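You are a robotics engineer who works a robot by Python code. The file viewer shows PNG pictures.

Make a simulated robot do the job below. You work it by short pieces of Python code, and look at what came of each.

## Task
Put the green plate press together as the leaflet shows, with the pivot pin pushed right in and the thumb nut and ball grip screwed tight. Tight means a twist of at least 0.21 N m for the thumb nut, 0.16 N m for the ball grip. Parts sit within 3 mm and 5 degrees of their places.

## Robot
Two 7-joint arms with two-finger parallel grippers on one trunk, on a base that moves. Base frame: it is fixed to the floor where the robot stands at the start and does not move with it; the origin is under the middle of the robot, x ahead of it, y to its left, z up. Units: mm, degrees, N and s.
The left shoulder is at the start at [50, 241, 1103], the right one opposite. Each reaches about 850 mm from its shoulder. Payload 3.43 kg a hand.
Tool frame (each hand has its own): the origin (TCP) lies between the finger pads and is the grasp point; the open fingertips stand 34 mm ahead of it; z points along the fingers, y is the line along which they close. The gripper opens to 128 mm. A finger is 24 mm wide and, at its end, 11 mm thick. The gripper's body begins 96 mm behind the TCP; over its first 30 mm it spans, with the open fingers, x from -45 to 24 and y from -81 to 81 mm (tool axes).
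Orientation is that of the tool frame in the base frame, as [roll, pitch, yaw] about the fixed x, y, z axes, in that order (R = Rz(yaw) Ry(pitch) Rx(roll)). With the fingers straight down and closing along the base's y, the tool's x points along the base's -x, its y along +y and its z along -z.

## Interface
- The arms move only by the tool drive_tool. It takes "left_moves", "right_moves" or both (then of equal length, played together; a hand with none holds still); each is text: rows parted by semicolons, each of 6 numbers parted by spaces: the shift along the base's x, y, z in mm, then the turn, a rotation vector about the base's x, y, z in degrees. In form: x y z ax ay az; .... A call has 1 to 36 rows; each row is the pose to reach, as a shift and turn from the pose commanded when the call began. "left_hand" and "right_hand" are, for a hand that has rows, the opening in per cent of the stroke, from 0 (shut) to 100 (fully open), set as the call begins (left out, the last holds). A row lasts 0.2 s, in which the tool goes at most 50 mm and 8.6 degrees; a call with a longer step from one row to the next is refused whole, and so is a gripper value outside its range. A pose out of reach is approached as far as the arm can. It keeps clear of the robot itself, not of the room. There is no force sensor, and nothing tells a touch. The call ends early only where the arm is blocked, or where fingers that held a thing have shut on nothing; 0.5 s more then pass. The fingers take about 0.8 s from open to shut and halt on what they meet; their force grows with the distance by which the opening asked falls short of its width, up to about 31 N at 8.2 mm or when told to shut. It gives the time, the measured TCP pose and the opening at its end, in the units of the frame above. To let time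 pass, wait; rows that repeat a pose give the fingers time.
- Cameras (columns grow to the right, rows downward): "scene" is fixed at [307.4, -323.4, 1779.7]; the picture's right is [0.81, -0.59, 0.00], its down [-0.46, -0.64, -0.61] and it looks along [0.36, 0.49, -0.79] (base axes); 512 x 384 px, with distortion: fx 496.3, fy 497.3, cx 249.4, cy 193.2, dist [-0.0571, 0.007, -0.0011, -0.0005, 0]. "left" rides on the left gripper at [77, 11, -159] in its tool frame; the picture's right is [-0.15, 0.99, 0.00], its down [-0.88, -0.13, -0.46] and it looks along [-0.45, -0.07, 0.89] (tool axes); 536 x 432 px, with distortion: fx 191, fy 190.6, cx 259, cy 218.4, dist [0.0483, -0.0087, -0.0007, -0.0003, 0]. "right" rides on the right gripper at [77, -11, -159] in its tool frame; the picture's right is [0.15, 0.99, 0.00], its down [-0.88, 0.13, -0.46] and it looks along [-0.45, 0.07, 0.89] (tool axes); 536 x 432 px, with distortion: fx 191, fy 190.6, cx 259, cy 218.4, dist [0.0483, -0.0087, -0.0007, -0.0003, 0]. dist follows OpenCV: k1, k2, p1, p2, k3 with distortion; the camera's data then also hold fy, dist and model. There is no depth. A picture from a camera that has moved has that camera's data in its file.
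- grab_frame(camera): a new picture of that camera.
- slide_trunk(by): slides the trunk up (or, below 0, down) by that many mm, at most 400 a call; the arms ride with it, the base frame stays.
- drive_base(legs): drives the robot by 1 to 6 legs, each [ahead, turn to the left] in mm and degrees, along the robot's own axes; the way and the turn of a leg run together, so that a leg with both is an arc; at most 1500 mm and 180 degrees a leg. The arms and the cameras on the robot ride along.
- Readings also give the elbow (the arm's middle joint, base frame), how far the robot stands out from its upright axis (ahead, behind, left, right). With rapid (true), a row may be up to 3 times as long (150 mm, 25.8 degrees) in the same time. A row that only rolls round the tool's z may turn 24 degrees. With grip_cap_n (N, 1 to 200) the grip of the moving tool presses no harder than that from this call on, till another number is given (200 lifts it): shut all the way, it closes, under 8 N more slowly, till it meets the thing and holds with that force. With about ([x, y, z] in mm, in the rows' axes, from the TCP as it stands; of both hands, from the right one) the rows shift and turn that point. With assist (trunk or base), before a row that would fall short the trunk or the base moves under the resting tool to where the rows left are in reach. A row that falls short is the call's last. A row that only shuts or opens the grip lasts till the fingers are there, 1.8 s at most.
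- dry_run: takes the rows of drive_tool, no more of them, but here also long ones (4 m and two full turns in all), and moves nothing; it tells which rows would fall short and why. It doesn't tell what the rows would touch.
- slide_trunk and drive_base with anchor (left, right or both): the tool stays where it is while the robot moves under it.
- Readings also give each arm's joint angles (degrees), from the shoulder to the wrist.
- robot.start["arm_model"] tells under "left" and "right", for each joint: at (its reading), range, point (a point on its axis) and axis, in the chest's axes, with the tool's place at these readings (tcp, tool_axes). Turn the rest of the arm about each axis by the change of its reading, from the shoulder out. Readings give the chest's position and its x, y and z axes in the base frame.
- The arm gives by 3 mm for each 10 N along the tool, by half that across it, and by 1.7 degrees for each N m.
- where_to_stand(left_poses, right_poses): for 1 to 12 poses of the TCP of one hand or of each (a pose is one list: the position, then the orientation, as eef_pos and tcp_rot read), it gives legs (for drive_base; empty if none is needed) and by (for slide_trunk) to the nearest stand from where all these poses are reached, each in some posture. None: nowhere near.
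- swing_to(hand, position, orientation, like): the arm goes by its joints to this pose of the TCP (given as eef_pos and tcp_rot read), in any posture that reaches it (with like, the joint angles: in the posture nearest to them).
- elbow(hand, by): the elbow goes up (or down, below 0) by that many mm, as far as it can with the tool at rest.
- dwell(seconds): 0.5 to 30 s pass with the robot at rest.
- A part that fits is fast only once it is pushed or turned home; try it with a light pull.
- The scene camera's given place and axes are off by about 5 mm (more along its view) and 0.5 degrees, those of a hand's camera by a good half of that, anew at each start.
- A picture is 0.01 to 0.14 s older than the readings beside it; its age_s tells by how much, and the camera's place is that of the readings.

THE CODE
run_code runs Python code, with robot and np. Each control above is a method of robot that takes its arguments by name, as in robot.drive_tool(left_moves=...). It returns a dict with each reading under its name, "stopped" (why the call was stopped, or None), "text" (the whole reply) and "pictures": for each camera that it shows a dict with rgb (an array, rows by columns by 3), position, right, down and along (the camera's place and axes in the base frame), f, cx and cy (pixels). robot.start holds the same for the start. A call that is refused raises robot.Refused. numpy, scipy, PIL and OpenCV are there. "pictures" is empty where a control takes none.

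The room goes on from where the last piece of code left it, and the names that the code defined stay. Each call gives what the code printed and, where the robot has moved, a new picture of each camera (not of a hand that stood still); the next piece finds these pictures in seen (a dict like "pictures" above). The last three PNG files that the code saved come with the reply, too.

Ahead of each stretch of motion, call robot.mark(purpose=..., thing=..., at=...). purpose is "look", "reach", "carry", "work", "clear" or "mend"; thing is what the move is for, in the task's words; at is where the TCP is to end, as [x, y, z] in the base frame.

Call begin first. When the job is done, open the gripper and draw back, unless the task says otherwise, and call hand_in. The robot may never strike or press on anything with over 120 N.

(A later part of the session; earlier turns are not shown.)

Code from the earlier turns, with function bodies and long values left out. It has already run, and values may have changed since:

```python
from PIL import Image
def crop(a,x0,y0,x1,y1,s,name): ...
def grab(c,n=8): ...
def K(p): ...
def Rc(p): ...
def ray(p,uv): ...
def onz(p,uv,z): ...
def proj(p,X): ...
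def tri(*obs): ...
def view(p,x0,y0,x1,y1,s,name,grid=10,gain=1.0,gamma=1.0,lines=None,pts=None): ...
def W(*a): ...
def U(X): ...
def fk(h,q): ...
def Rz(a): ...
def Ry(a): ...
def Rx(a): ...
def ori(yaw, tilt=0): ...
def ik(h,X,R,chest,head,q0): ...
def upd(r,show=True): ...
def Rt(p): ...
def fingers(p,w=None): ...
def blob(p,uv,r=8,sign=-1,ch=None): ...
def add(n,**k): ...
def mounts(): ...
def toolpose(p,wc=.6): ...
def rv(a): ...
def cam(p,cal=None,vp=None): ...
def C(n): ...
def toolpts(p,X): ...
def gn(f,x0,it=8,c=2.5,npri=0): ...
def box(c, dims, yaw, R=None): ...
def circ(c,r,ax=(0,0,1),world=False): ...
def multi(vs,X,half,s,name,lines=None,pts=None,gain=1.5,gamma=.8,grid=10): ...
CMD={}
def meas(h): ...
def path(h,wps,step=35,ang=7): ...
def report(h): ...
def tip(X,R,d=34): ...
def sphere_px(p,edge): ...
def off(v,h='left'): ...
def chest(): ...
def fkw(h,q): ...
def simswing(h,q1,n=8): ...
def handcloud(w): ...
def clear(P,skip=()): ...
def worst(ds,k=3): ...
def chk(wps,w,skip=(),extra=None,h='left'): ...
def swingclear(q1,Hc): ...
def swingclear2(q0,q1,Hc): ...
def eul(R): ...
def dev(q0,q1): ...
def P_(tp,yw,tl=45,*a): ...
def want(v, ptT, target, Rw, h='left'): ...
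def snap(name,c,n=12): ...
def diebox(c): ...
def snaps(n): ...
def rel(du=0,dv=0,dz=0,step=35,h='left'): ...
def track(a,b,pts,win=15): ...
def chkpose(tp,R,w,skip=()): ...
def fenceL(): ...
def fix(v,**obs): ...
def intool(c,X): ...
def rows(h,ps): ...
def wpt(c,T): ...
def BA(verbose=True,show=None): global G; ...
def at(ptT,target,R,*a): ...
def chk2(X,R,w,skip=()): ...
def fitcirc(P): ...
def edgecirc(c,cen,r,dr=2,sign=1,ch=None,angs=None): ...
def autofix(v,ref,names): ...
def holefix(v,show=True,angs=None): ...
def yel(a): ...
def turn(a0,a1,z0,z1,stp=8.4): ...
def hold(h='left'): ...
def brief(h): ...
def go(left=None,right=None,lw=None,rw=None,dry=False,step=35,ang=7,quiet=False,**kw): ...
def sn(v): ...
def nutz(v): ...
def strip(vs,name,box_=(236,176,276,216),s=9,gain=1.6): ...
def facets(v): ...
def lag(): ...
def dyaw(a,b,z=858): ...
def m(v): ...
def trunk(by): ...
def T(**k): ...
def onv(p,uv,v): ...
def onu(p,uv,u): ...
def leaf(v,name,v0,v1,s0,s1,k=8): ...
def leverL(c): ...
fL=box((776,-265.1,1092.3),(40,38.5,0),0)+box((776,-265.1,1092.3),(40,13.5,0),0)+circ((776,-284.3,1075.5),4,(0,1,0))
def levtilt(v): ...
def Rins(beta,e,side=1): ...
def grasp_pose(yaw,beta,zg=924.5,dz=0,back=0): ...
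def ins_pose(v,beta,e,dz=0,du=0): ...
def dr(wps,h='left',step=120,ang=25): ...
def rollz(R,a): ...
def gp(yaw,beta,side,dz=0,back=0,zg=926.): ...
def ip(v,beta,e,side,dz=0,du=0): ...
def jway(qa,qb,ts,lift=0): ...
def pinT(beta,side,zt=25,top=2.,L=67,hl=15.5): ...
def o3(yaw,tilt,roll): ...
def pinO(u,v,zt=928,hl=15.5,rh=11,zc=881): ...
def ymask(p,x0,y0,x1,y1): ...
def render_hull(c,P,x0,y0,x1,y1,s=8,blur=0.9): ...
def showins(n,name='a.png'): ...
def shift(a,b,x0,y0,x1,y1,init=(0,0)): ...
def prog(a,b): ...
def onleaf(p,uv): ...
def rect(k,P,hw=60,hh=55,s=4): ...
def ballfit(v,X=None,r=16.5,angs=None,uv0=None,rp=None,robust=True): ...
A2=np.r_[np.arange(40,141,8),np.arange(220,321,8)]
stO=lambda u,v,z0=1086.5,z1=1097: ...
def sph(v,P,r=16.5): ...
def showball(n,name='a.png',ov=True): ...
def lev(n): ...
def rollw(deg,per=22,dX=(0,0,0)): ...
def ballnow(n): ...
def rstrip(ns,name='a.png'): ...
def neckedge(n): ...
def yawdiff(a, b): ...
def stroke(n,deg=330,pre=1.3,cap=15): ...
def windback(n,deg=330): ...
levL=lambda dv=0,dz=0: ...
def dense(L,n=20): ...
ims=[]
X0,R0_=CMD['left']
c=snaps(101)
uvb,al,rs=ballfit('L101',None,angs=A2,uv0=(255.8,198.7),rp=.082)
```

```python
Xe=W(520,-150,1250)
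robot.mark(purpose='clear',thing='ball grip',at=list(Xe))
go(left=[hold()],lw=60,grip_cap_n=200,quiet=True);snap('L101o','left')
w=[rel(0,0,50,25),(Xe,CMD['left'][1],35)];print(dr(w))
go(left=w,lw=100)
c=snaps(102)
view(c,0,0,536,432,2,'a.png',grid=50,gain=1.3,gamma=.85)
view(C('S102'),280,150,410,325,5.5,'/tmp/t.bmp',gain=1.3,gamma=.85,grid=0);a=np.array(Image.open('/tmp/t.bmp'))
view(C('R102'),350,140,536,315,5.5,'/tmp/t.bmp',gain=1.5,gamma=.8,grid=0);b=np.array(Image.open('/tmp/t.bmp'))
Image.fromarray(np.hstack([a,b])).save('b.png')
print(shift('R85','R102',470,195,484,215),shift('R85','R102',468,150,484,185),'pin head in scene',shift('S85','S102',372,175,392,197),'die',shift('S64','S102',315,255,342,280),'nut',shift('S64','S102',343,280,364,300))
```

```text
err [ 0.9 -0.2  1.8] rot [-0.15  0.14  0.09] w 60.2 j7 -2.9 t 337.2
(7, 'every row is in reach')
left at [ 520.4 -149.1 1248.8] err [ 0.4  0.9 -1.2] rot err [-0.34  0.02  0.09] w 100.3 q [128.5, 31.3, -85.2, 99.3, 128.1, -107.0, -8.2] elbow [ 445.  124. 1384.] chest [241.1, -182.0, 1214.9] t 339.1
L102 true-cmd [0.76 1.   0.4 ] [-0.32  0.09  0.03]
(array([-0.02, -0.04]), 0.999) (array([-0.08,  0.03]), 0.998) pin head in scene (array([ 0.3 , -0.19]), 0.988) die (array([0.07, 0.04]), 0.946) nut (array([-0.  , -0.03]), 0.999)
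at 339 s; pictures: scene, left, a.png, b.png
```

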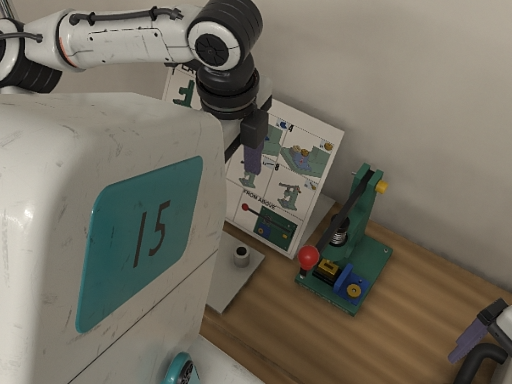

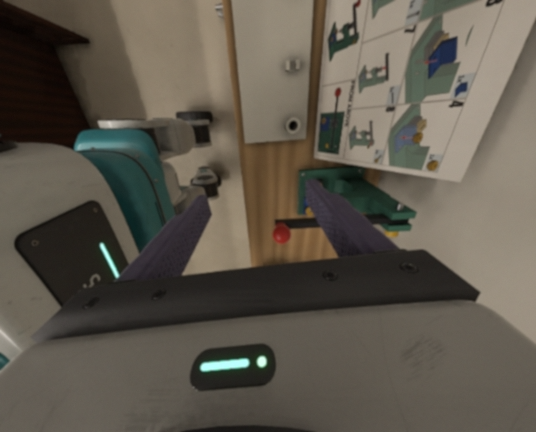

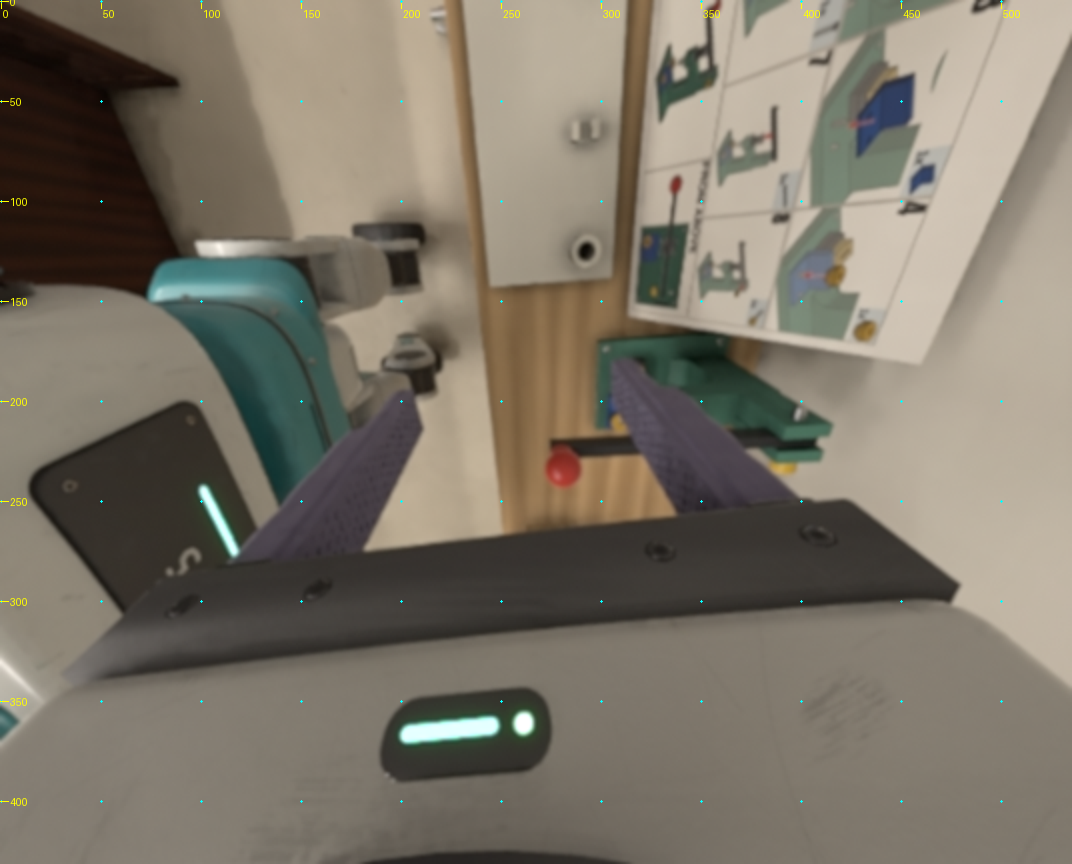

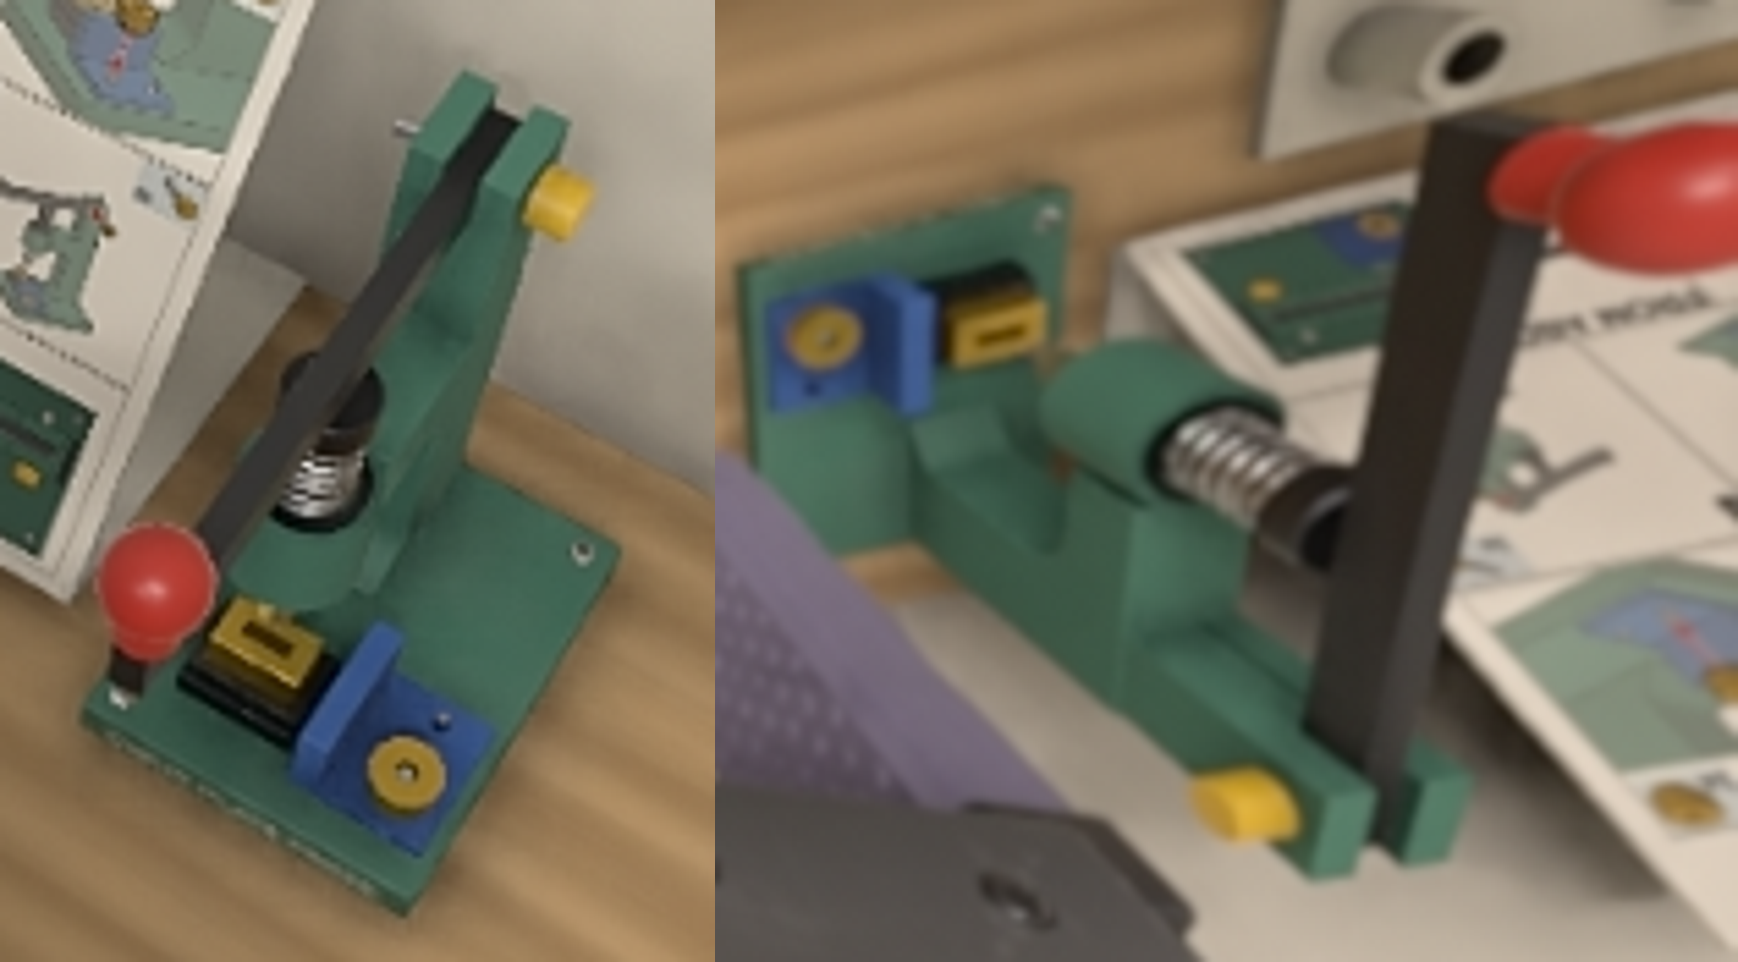

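```python
def ycent(k,X,h=14):
    p=C(k);u0,v0=proj(p,W(X))[0].round().astype(int);a=p['rgb'][v0-h:v0+h,u0-h:u0+h].astype(float)
    y=np.clip(((a[...,0]-a[...,2])/(a[...,0]+a[...,2]+10)-.2)/.2,0,1);yy,xx=np.mgrid[-h:h,-h:h];return np.array([u0+(y*xx).sum()/y.sum(),v0+(y*yy).sum()/y.sum()]).round(2)
H=(776,-292,1075.8)
for n in (83,85,86,102): print(n,ycent('S%d'%n,H),ycent('R%d'%n,H),T(**{'S%d'%n:ycent('S%d'%n,H),'R85':ycent('R%d'%n,H)}))
print('right cam drift',shift('R85','R102',455,285,490,305),'head',shift('R85','R102',432,275,460,296))
ob=[(C(k),ballfit(k,(556,-265,1112.5),16)[0]) for k in('S102','L102')];X,r=tri(*ob);print('ball',U(X),r)
multi(['S85','S102','R85','R102'],(776,-270,1076),26,9,'a.png',gain=1.5,gamma=.8)
ims=[]
for k,bx in(('L86',(50,170,110,240)),('L90',(0,80,70,175)),('L101o',(425,130,525,225))):
    view(C(k),*bx,600/(bx[3]-bx[1]),'/tmp/t.bmp',gain=1.7,gamma=.8,grid=0);ims.append(np.array(Image.open('/tmp/t.bmp'))[:598])
Image.fromarray(np.hstack(ims)).save('b.png')
```

```text
83 [380.33 186.56] [446.67 285.59] (array([ 773. , -293.2, 1077.1]), [0.5, 0.5])
85 [380.33 186.55] [446.82 285.62] (array([ 772.7, -293.2, 1077.4]), [0.5, 0.5])
86 [380.28 186.58] [446.41 285.71] (array([ 773.5, -293.2, 1076.6]), [0.3, 0.3])
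102 [380.84 186.42] [446.23 285.87] (array([ 773.7, -293.8, 1077. ]), [0.6, 0.6])
right cam drift (array([-0.22, -0.01]), 0.997) head (array([-0.37,  0.11]), 0.994)
ball [ 555.44 -264.52 1111.4 ] [0.1, 0.1]
at 339 s; pictures: a.png, b.png
```

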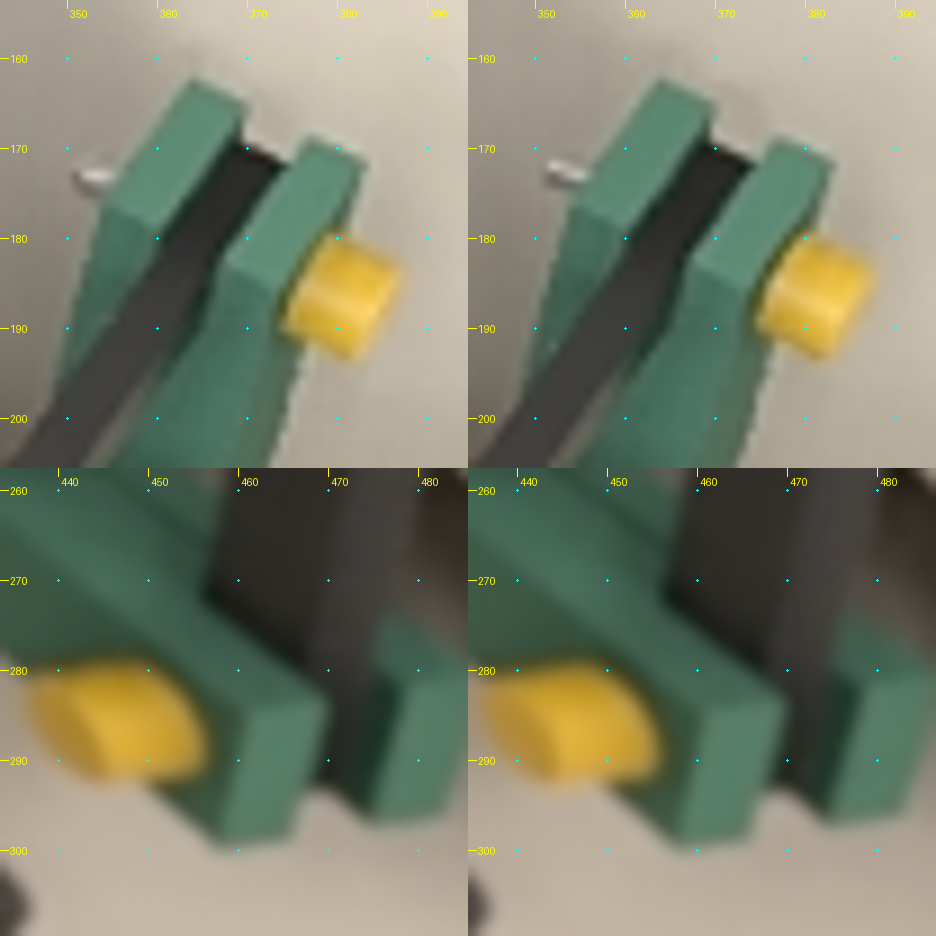

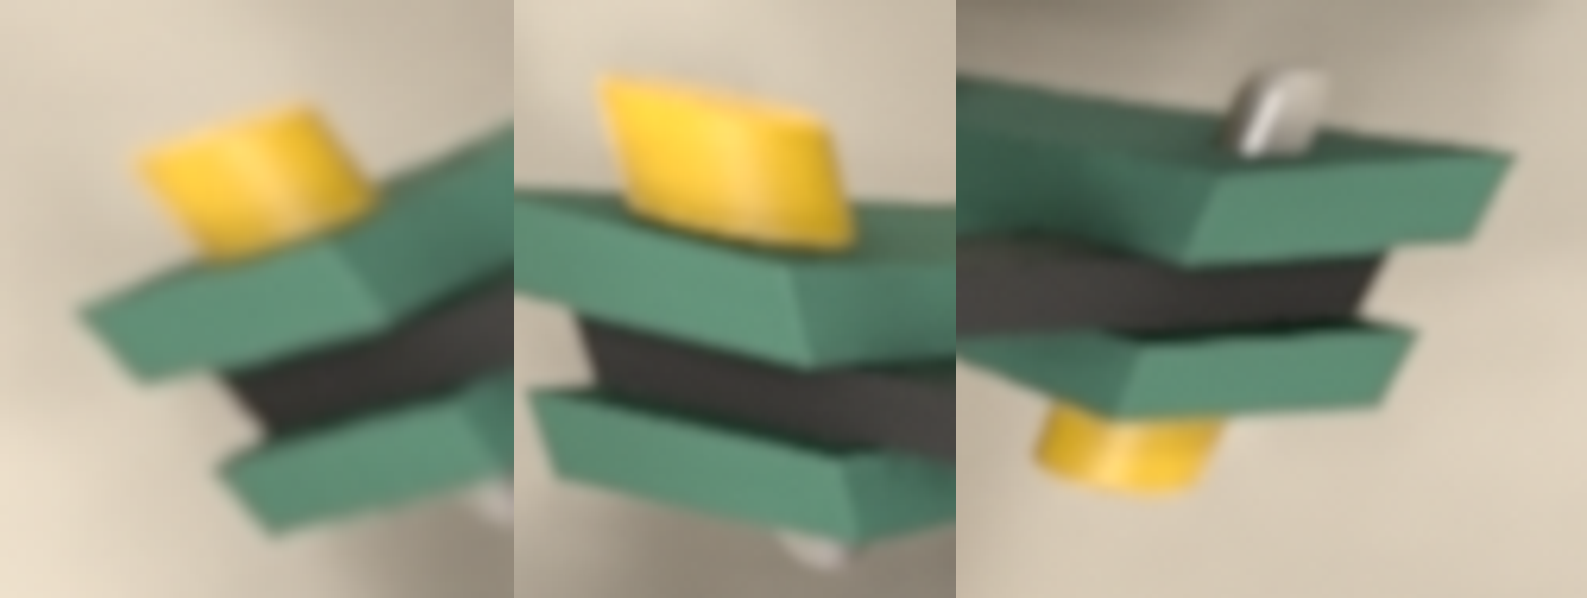

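Request:
hand_in()

```text
Handed in.
```

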